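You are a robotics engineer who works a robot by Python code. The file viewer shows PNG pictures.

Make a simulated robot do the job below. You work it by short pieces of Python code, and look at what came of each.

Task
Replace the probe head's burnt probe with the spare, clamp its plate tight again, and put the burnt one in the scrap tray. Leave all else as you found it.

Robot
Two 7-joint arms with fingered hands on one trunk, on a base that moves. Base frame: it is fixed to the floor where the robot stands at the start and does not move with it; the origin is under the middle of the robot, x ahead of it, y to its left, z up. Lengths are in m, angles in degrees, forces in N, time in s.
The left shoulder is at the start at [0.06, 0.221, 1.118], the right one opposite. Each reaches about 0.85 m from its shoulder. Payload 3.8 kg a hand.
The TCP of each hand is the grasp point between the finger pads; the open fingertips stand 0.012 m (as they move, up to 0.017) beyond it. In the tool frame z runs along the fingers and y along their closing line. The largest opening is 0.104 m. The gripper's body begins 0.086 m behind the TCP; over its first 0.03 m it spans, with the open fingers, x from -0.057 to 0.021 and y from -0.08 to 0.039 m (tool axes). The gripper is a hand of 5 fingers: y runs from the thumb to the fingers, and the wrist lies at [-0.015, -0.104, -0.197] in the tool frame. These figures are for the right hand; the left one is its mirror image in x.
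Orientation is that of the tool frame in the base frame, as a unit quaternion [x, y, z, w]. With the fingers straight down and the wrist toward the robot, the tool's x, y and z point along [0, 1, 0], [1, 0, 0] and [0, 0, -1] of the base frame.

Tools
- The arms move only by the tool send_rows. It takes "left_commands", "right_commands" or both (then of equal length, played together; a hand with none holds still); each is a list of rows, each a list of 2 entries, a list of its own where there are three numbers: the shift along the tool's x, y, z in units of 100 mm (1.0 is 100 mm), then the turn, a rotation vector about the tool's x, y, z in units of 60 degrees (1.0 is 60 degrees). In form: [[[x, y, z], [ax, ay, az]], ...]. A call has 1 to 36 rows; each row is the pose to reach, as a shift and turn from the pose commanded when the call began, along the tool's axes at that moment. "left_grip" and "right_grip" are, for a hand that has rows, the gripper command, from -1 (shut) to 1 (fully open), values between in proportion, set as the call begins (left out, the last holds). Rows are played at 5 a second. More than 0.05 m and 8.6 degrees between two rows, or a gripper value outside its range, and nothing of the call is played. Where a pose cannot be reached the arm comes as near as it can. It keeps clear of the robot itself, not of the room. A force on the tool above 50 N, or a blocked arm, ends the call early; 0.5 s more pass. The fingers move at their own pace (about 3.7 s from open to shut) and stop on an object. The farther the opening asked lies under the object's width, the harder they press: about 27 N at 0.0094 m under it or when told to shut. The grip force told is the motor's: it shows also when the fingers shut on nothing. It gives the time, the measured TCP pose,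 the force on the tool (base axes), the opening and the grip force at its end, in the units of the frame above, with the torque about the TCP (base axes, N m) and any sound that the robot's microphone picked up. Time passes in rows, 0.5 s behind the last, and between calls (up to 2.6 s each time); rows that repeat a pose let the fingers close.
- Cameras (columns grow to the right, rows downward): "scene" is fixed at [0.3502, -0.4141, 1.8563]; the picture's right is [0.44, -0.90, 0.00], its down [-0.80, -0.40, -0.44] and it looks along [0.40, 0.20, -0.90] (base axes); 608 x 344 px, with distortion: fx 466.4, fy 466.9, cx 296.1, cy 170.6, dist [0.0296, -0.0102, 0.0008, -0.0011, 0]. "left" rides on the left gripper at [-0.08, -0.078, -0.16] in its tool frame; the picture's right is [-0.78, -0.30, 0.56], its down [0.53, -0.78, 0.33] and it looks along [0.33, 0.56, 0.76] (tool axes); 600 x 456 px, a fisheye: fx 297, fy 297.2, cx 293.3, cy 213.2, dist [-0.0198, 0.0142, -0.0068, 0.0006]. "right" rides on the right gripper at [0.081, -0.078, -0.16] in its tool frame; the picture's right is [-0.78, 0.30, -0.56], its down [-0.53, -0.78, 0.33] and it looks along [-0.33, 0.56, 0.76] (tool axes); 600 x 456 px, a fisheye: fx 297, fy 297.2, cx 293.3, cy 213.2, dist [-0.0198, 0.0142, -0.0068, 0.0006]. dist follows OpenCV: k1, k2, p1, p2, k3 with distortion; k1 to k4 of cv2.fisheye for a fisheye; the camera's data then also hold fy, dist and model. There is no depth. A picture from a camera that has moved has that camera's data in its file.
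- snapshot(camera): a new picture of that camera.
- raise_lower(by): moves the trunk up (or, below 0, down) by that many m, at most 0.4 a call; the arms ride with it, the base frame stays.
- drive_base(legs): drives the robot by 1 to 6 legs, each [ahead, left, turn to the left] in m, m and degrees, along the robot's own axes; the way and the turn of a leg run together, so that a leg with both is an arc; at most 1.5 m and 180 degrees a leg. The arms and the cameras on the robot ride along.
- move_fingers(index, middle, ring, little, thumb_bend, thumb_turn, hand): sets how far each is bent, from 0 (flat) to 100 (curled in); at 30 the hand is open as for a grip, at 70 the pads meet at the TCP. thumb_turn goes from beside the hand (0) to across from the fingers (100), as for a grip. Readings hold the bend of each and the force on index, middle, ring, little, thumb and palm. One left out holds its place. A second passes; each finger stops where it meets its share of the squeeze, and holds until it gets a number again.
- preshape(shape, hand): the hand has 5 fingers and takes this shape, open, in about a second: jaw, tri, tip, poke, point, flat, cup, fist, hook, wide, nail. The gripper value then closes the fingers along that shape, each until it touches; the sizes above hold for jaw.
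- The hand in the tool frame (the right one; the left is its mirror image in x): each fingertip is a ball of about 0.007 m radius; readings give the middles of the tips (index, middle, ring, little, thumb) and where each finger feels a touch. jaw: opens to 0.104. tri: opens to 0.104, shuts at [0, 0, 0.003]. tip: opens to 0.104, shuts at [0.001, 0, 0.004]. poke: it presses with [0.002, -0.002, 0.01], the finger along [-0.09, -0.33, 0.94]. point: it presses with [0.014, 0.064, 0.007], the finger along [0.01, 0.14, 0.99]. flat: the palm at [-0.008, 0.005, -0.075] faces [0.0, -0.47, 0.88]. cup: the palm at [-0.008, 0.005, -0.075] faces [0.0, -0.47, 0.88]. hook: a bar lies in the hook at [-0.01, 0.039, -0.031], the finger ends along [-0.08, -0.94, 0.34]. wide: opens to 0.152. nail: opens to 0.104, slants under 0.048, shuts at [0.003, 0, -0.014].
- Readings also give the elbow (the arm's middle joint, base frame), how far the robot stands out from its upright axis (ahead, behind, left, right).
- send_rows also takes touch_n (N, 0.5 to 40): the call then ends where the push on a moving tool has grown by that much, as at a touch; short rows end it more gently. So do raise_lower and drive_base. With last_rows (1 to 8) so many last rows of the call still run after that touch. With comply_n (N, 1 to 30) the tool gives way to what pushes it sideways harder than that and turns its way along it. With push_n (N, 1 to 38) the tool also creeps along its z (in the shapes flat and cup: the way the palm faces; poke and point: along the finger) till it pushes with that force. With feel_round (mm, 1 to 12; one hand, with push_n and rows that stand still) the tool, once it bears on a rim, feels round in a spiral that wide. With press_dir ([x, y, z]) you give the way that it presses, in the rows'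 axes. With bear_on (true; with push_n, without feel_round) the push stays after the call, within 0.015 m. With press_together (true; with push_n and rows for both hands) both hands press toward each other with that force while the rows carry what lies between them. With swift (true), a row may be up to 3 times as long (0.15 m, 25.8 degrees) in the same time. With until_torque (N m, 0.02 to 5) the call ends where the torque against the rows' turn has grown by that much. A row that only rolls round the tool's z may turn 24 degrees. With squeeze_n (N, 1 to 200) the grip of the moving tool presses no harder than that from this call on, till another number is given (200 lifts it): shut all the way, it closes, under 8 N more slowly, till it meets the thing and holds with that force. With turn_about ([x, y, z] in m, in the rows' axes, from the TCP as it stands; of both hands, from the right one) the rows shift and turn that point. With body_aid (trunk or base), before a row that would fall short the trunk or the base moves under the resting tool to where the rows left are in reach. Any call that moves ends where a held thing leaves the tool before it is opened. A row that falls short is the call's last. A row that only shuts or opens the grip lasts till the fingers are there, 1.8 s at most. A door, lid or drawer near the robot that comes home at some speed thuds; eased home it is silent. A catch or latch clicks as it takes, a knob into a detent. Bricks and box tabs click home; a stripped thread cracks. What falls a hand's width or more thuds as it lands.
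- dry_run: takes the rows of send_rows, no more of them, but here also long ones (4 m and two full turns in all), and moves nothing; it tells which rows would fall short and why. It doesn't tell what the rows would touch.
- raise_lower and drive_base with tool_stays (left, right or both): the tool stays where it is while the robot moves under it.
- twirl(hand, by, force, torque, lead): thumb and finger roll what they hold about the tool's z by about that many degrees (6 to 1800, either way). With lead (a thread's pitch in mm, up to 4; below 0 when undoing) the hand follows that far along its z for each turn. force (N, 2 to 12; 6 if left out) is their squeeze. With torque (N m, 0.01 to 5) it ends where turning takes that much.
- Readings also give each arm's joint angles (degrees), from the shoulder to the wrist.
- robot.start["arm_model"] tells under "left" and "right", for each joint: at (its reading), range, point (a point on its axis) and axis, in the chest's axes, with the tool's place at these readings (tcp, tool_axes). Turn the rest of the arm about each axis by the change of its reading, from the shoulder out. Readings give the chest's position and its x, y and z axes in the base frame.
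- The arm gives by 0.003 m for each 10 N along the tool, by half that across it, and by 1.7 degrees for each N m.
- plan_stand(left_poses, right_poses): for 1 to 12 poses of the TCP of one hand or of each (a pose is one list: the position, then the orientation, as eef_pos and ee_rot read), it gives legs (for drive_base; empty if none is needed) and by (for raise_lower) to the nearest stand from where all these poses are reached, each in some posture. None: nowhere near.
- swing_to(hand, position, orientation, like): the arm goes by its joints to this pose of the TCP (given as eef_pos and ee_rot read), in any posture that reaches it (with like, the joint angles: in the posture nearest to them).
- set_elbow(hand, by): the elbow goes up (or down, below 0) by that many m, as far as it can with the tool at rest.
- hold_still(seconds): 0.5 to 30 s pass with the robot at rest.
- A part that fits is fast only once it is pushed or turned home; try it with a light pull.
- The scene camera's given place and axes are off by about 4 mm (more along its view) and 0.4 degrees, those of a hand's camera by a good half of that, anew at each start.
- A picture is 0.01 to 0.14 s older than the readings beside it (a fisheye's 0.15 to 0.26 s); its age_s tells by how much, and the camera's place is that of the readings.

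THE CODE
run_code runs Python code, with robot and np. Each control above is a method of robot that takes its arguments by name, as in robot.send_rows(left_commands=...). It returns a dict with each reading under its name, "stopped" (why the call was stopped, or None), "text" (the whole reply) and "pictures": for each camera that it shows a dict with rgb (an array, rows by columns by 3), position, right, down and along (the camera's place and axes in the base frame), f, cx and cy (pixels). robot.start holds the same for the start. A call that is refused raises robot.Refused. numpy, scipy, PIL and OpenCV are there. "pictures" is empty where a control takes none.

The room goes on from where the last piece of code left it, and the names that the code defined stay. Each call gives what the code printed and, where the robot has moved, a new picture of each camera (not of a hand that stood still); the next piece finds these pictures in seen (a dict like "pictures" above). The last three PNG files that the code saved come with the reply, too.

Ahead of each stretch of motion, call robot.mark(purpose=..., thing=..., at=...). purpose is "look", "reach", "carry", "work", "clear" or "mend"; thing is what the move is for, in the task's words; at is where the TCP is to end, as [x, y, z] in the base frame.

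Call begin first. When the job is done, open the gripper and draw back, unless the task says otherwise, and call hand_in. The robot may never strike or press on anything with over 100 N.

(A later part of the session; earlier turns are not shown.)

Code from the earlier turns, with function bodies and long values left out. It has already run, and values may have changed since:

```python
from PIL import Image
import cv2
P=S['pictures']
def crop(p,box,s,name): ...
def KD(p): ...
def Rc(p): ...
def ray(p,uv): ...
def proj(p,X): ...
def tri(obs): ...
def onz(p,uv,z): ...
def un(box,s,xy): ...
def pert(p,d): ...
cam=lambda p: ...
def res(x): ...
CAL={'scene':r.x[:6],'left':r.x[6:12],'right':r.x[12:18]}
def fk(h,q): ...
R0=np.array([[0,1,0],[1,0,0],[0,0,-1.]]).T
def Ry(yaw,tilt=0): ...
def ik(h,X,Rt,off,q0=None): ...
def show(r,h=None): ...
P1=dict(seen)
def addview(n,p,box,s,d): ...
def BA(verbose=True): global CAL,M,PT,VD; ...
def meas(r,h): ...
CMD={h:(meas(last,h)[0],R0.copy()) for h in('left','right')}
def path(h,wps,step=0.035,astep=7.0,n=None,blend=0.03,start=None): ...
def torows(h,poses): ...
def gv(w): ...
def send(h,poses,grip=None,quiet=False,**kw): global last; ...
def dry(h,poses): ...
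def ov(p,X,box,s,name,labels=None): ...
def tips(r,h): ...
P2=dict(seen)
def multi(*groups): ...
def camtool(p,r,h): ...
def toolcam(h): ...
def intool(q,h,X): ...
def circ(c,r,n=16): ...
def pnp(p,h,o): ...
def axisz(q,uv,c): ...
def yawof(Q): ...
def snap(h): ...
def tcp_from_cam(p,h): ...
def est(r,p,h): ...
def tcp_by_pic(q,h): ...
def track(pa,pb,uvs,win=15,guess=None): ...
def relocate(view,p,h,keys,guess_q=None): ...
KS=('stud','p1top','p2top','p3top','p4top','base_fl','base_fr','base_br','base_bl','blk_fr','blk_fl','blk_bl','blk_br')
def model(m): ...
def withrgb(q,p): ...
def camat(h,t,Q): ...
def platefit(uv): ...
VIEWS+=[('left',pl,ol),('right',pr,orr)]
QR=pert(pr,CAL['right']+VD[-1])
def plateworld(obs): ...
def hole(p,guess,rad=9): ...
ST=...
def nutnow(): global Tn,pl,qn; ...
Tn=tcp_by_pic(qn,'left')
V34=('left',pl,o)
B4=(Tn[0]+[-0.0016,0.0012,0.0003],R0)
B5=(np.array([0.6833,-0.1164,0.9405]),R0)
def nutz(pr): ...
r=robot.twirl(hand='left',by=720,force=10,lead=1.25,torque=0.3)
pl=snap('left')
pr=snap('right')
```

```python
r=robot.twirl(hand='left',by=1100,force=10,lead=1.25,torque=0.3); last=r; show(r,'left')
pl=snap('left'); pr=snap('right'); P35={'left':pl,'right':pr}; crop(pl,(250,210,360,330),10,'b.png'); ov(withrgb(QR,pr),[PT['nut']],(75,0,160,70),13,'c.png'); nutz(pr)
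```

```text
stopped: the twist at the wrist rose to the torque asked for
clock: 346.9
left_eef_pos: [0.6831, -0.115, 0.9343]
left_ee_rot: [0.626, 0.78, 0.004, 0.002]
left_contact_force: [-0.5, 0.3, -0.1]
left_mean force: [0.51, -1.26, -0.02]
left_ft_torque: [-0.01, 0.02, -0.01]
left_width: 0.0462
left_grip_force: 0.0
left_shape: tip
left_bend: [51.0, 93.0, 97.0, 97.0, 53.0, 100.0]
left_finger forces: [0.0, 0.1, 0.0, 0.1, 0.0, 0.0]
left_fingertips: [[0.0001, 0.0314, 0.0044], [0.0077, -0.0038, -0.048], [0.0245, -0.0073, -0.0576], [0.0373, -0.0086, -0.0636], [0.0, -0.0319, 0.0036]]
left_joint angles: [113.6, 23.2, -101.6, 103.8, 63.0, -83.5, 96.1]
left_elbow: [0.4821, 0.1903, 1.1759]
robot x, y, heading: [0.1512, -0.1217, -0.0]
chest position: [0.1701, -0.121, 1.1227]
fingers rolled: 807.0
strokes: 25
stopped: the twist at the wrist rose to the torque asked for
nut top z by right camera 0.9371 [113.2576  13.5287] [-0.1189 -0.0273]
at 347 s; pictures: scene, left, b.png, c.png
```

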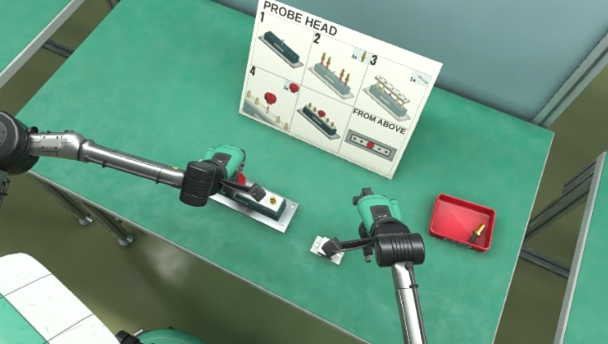

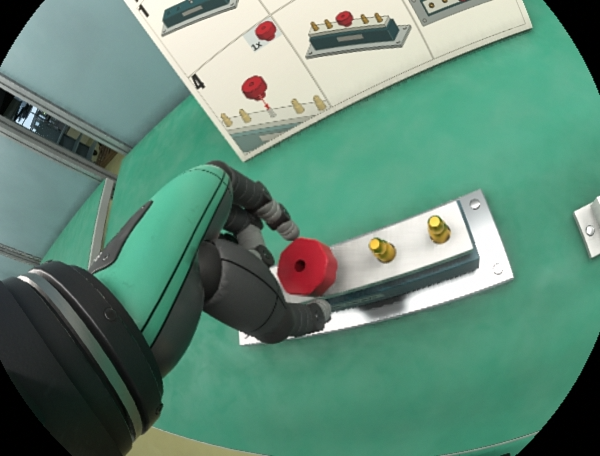

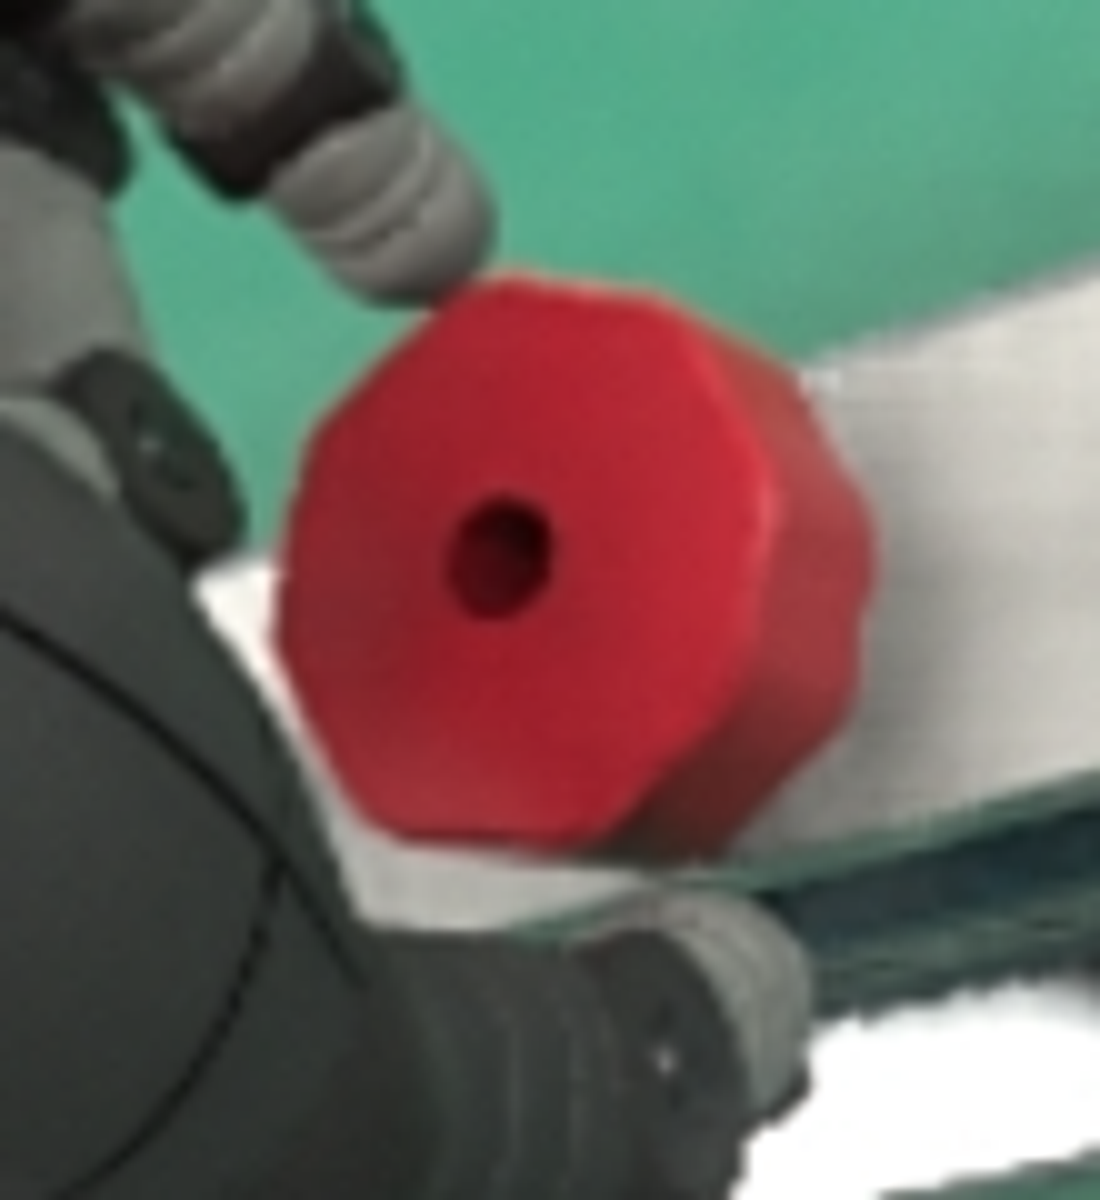

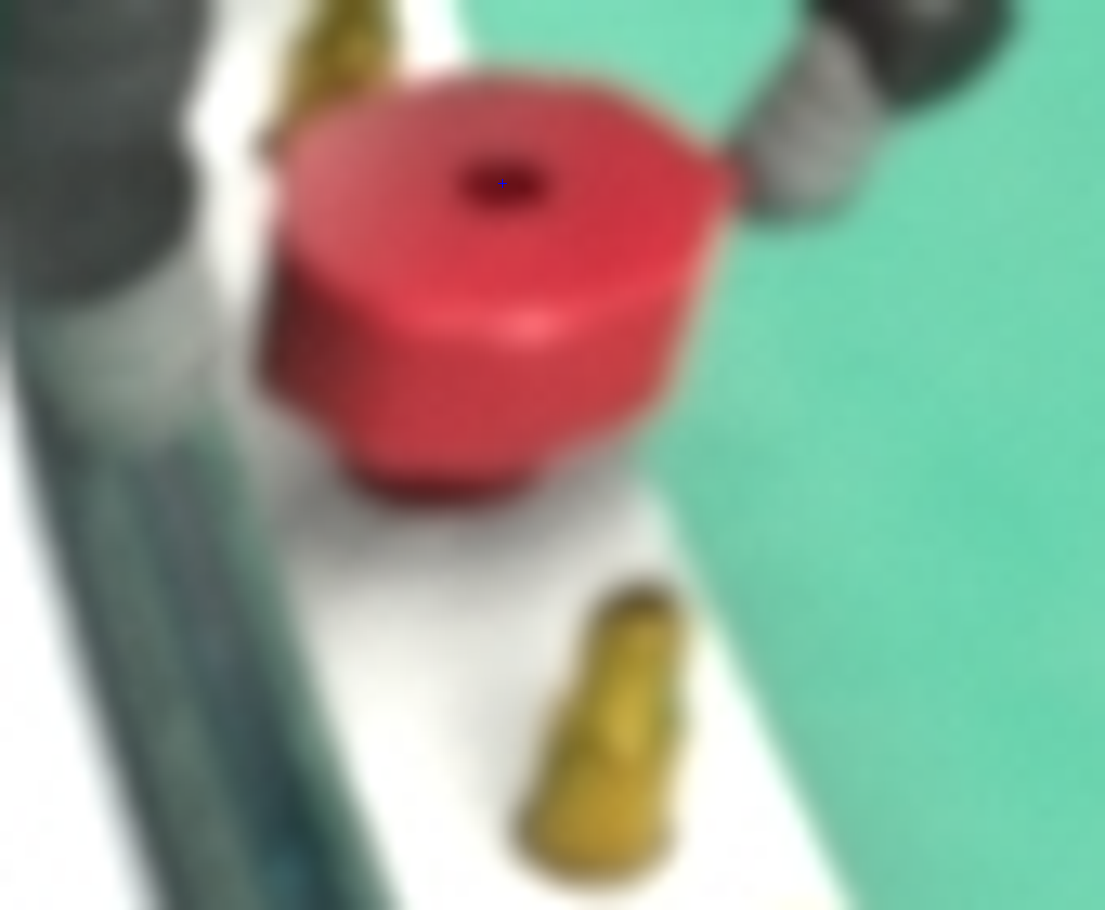

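```python
def rect(q,c,z,half=0.028,n=420):
    g=np.linspace(half,-half,n); X,Y=np.meshgrid(g,g,indexing='ij')
    uv=proj(q,np.c_[c[0]+X.ravel(),c[1]+Y.ravel(),np.full(n*n,z)]).reshape(n,n,2).astype(np.float32)
    im=cv2.remap(q['rgb'],uv[...,0],uv[...,1],cv2.INTER_CUBIC)
    for a in np.arange(8)*np.pi/4: cv2.line(im,(int(n/2+100*np.cos(a)),int(n/2+100*np.sin(a))),(int(n/2+190*np.cos(a)),int(n/2+190*np.sin(a))),(0,0,255),1)
    return im
q2=pert(P2['left'],CAL['left']+VD[5]); q1=pert(P1['left'],CAL['left']+VD[3]); q35=pert(P35['left'],CAL['left'])
ims=[rect(q1,onz(q1,VIEWS[3][2]['nut'],.937),.937),rect(q2,onz(q2,VIEWS[5][2]['nut'],.937),.937),rect(q35,onz(q35,hole(P35['left'],(299.5,265)),.937),.937)]
Image.fromarray(np.hstack(ims)).save('a.png')
ov(q35,[PT[k] for k in KS],(225,175,525,360),4.5,'b.png')
```

```text
at 347 s; pictures: a.png, b.png
```

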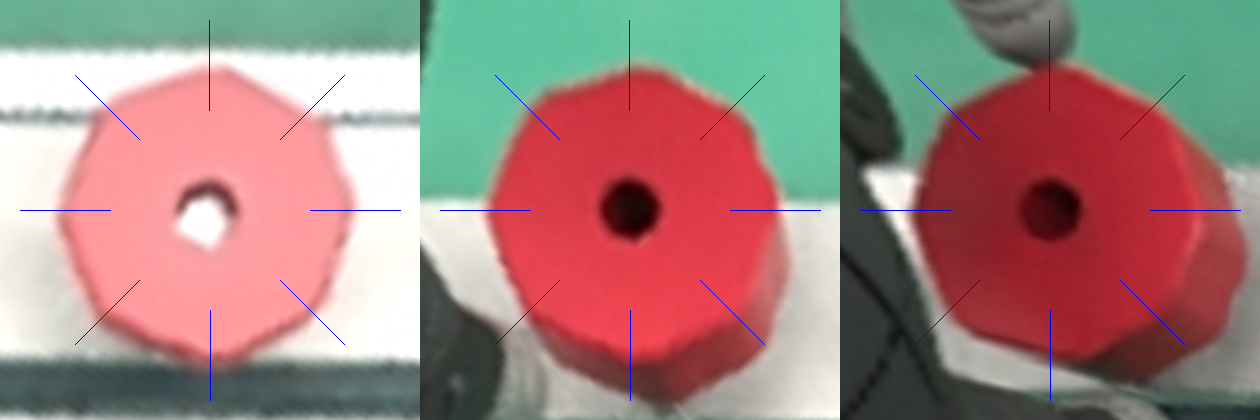

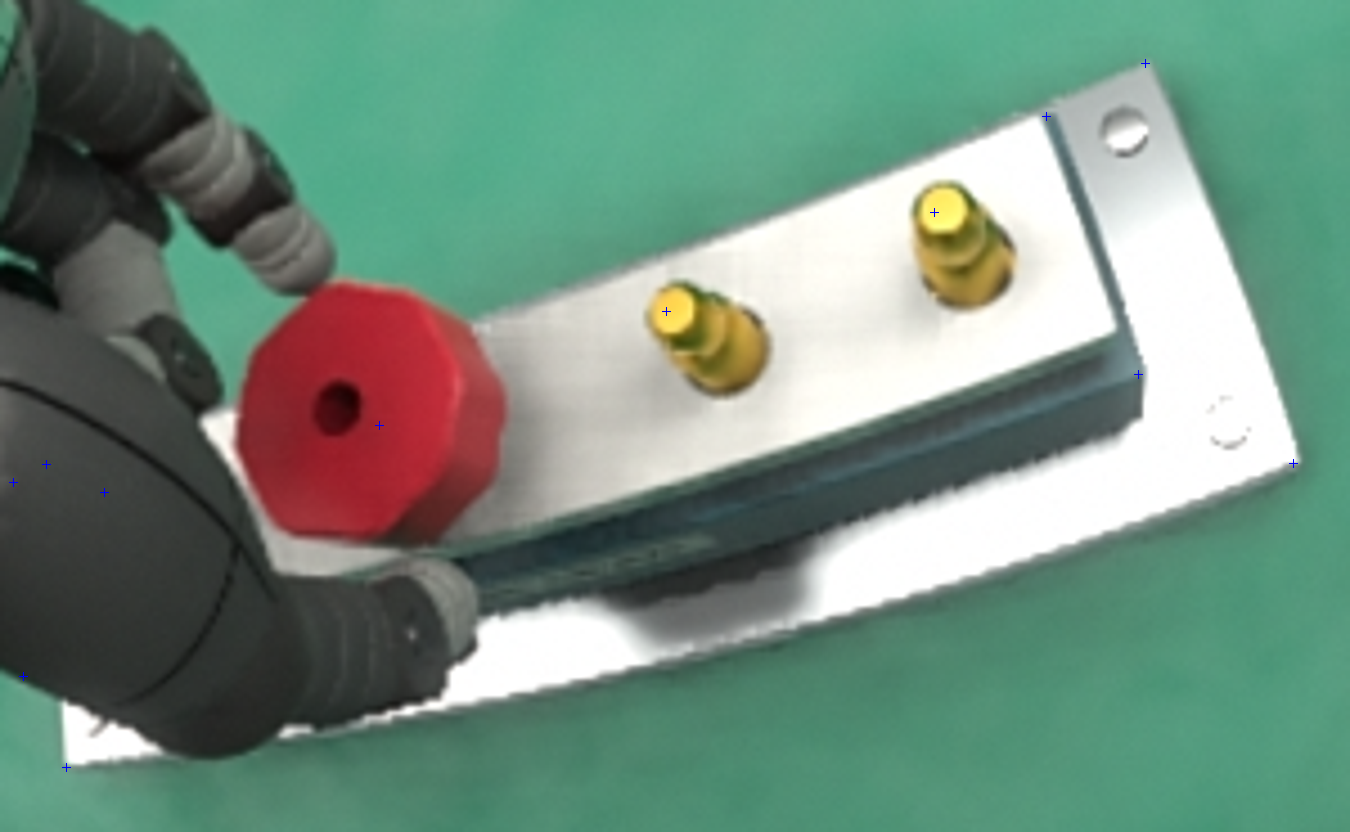

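```python
o=multi(((225,175),4.5,dict(p4top=(941,210),p3top=(673,309),base_br=(1149,62),base_fr=(1299,462),blk_fr=(1144,373),blk_fr_bot=(1144,417),base_fl=(68,768))))
q35=pnp(P35['left'],'left',o); T35=tcp_by_pic(q35,'left')
CMD['left']=(T35[0].copy(),meas(last,'left')[1])
cen=np.array([0.0002,-0.0003,-0.0045])
def at(yaw): return (PT['nut']-Ry(yaw)@cen,Ry(yaw))
robot.mark(purpose='work',thing='clamp nut of the probe head',at=at(0)[0].tolist())
r=send('left',path('left',[at(17)],n=2),quiet=True)
r=send('left',[at(17)]*4,grip=-1,squeeze_n=20,quiet=True); print(r['left_finger forces'],r['left_mean force'],r['left_ft_torque'],r['left_touch'])
pa=snap('left'); ra=snap('right')
r=send('left',[at(17-1.5*i) for i in range(1,25)],until_torque=0.42); print('yaw',yawof(meas(r,'left')[1]))
pb=snap('left'); rb=snap('right')
def rn(p): q=pert(p,CAL['left']); return rect(q,onz(q,hole(p,(296.5,264.5)),.937),.937)
Image.fromarray(np.hstack([ims[2],rn(pa),rn(pb)])).save('a.png')
crop(np.hstack([ra['rgb'][:55,85:145],rb['rgb'][:55,85:145]]),(0,0,120,55),10,'b.png')
```

```text
pnp [-0.0007  0.0003  0.0007  0.0004 -0.0003  0.0001] res [ 0.  -0.  -0.2  0.1  0.3 -0.  -0.  -0.   0.1 -0.  -0.5 -0.   0.2 -0.1]
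TCP by picture [ 0.6837 -0.1155  0.9345] yaw 12.44 z axis [ 0.0053  0.0014 -0.9999]
meas-cmd mm [-1.  -0.1  0.5] deg [-0.09  0.07  0.09]
meas-cmd mm [-0.8 -0.4 -2.7] deg [-0.09  0.07  0.09]
[19.4, 0.1, 0.1, 0.0, 18.8, 0.0] [0.17, -0.75, -0.03] [-0.02, 0.03, -0.02] [[0.001, 0.0192, 0.0036], None, None, None, [0.0009, -0.0197, 0.0041]]
stopped: stopped in row 16 (left hand): the torque grew by the amount asked; the commanded pose is now the measured one
clock: 355.1
left_eef_pos: [0.6825, -0.1174, 0.9315]
left_ee_rot: [0.722, 0.692, 0.0, -0.001]
left_contact_force: [2.0, -0.9, 0.4]
left_ft_torque: [0.01, -0.07, 0.38]
left_width: 0.0316
left_grip_force: 20.0
left_shape: tip
left_bend: [57.0, 100.0, 100.0, 100.0, 57.0, 100.0]
left_finger forces: [20.5, 0.0, 0.0, 0.1, 18.2, 0.0]
left_fingertips: [[-0.0015, 0.0223, 0.0039], [0.0087, -0.0019, -0.0592], [0.0252, -0.0051, -0.0665], [0.0369, -0.0056, -0.0708], [-0.0024, -0.0237, 0.0028]]
left_touch: [[-0.0019, 0.019, 0.0041], -, -, -, [-0.0022, -0.0193, 0.0025]]
left_joint angles: [112.9, 28.0, -101.1, 106.5, 62.4, -74.2, 82.0]
left_elbow: [0.4734, 0.2129, 1.1709]
left joints allow a turn about the tool's z of: [160.0, -130.0]
robot x, y, heading: [0.1513, -0.1217, -0.0]
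chest position: [0.1709, -0.1209, 1.1215]
stopped in row 16 (left hand): the torque grew by the amount asked; the commanded pose is now the measured one
meas-cmd mm [-1.6 -0.3 -1. ] deg [ 0.09  0.07 16.57]
yaw -2.4307992651389214
at 355 s; pictures: scene, left, a.png, b.png
```

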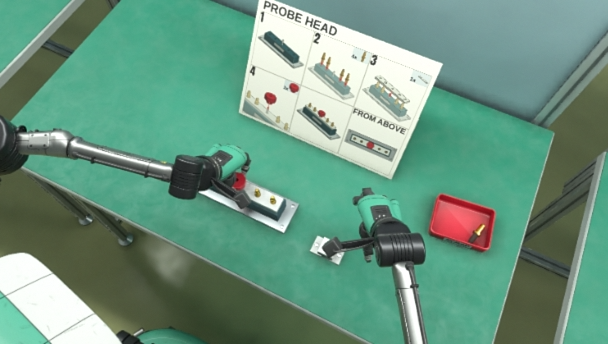

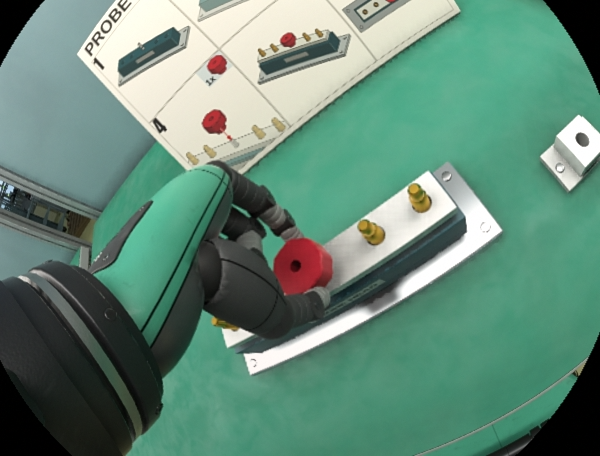

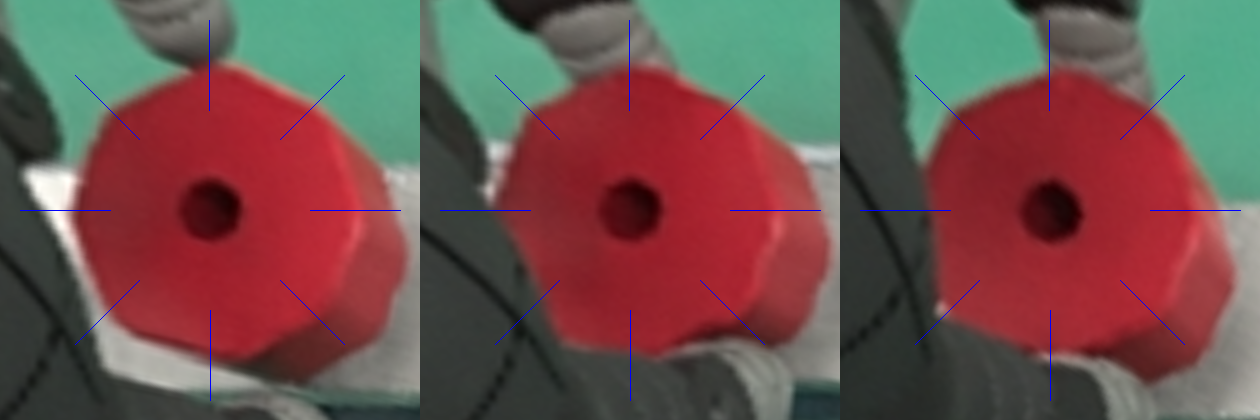

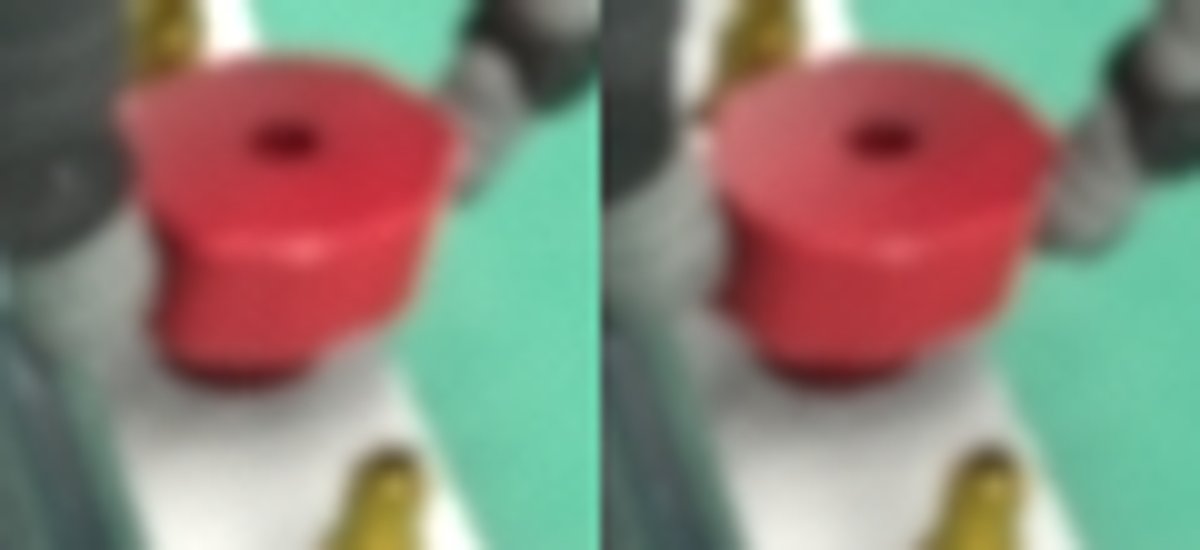

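```python
CMD['left']=meas(last,'left')
END=(np.array([0.63,0.07,1.03]),Ry(-15))
robot.mark(purpose='clear',thing='clamp nut of the probe head',at=END[0].tolist())
r=send('left',[CMD['left']]*3,grip=gv(0.055),quiet=True); print(r['left_width'],r['left_finger forces'])
r=send('left',path('left',[(CMD['left'][0]+[0,0,0.06],None),END],blend=0.028),grip=1.0)
pl=snap('left'); pr=snap('right'); ps=snap('scene'); nutz(pr)
ov(withrgb(QR,pr),[PT[k] for k in ('nut','p3top','p4top','plate_fr','plate_br')],(50,0,190,175),6,'a.png')
crop(pl,(370,40,580,260),5.5,'b.png')
crop(np.vstack([P['scene']['rgb'][140:275,170:510],ps['rgb'][140:275,170:510]]),(0,0,340,270),4,'c.png')
```

```text
meas-cmd mm [-1.5  0.4  0.5] deg [-0.    0.   -0.73]
0.0561 [0.0, 0.0, 0.0, 0.1, 0.0, 0.0]
stopped: None
clock: 359.3
left_eef_pos: [0.6313, 0.0719, 1.0333]
left_ee_rot: [0.798, 0.602, 0.004, 0.002]
left_contact_force: [-0.3, 0.5, -0.6]
left_ft_torque: [0.0, 0.03, 0.01]
left_width: 0.0981
left_grip_force: 0.0
left_shape: tip
left_bend: [30.0, 93.0, 95.0, 96.0, 34.0, 97.0]
left_finger forces: [0.0, 0.1, 0.1, 0.0, 0.1, 0.0]
left_fingertips: [[-0.0005, 0.058, 0.0028], [0.0089, -0.0045, -0.0477], [0.0251, -0.0069, -0.0548], [0.0361, -0.0079, -0.0625], [0.0, -0.0589, 0.0018]]
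left_joint angles: [118.2, 69.5, -89.4, 124.1, 81.0, -72.2, 41.5]
left_elbow: [0.3328, 0.3622, 1.1626]
left joints allow a turn about the tool's z of: [190.0, -150.0]
robot x, y, heading: [0.1512, -0.1217, -0.0]
chest position: [0.1677, -0.1219, 1.1249]
meas-cmd mm [1.3 1.9 3.3] deg [ 0.1  -0.5  -0.94]
nut top z by right camera 0.9367 [113.217   13.8393] [-0.1481 -0.034 ]
at 359 s; pictures: scene, left, a.png, b.png, c.png
```

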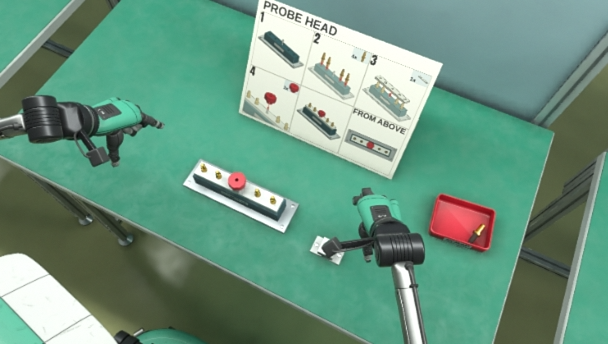

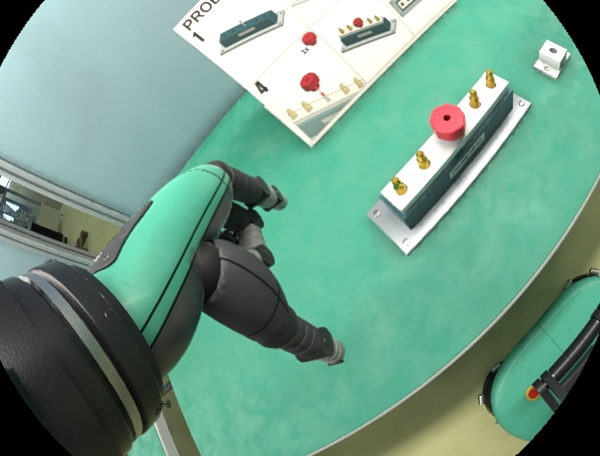

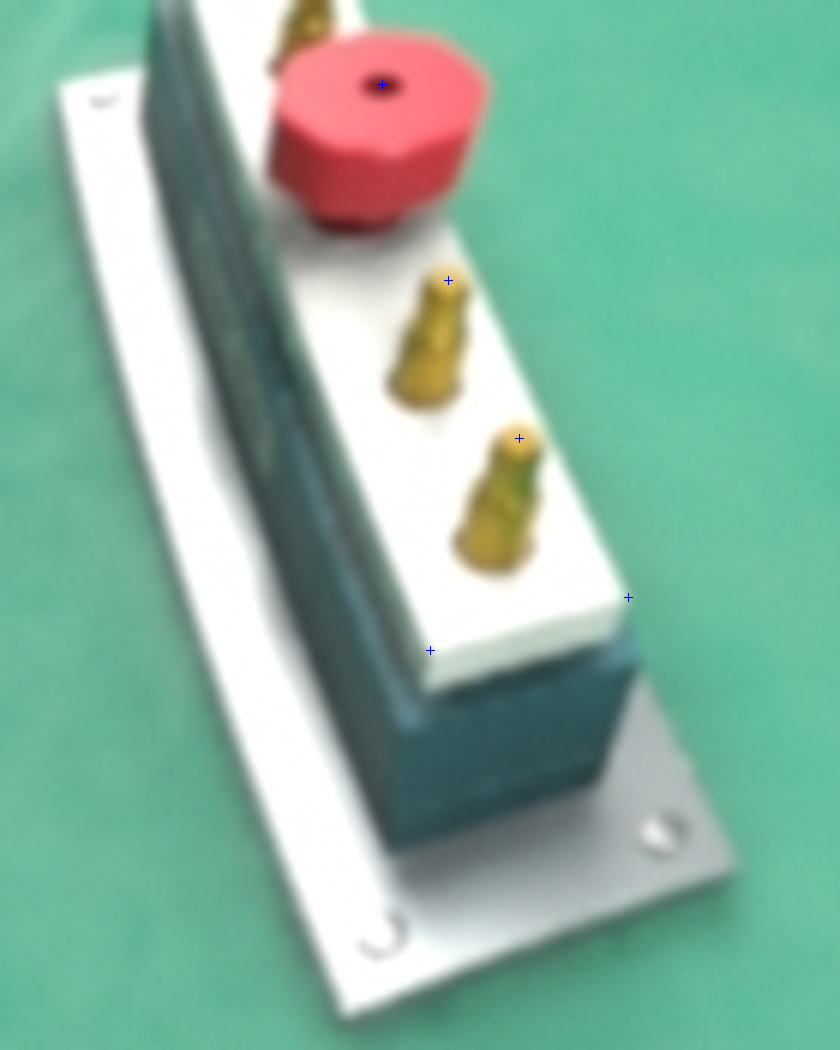

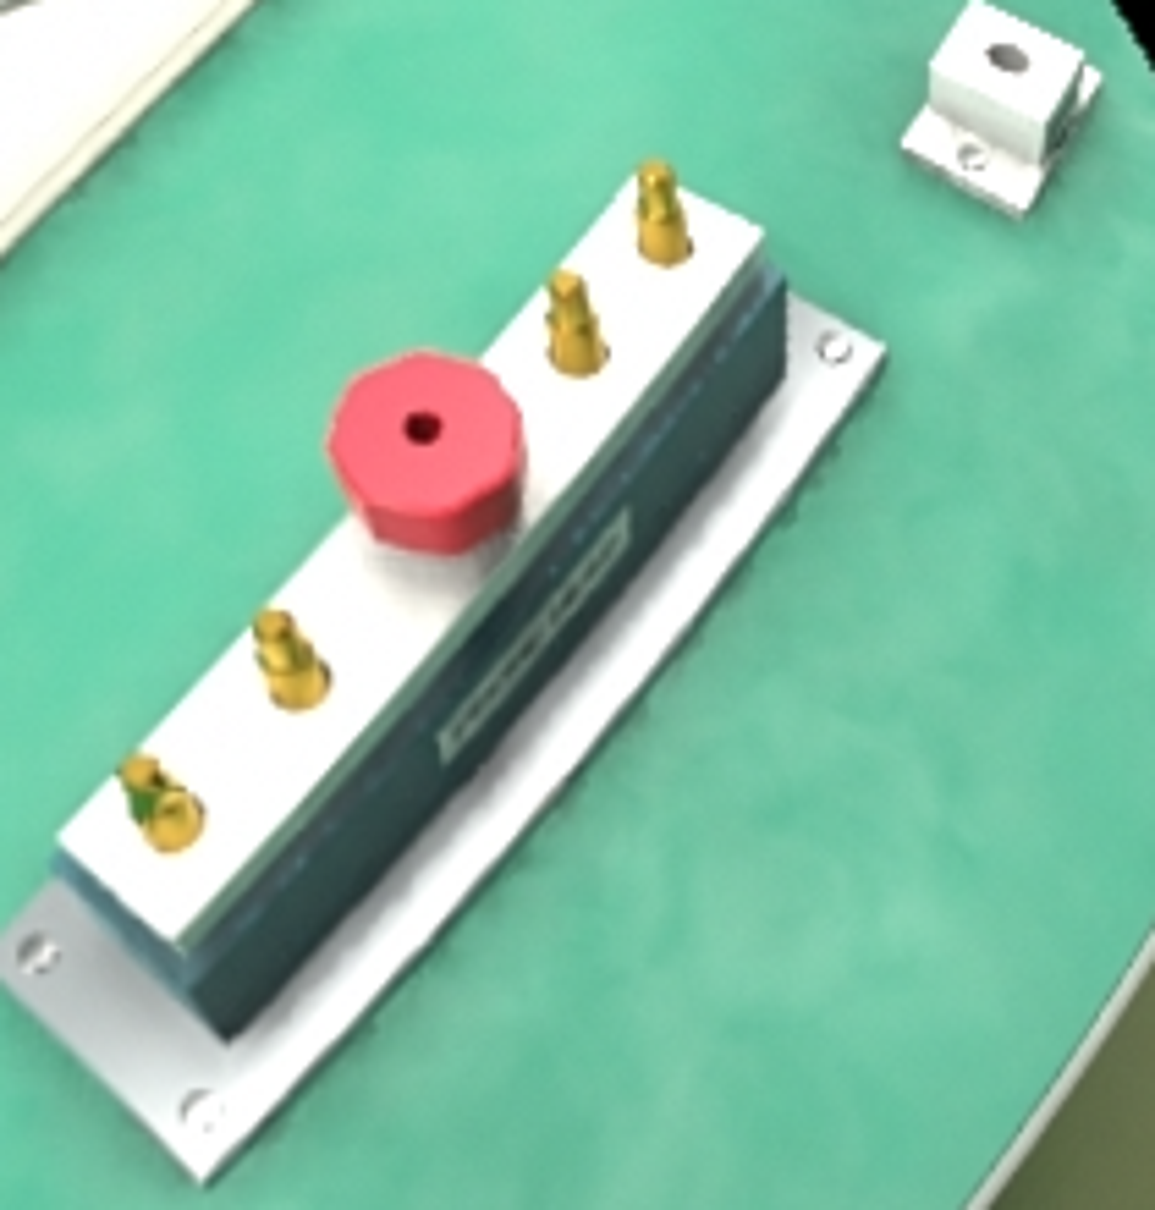

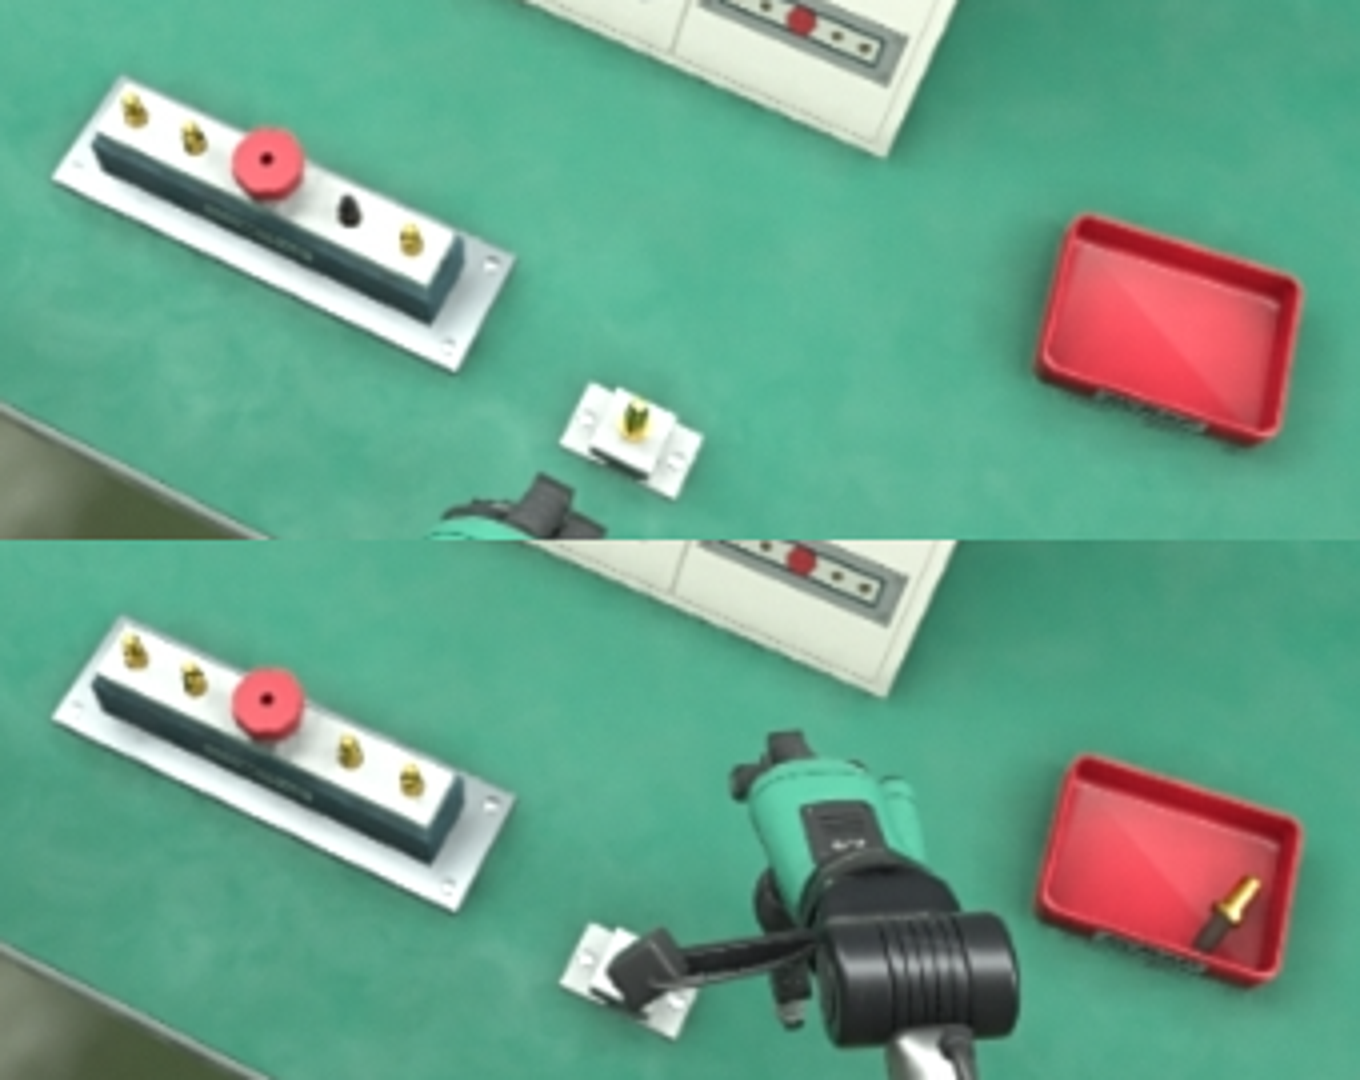

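Request:
hand_in()

```text
Handed in.
```

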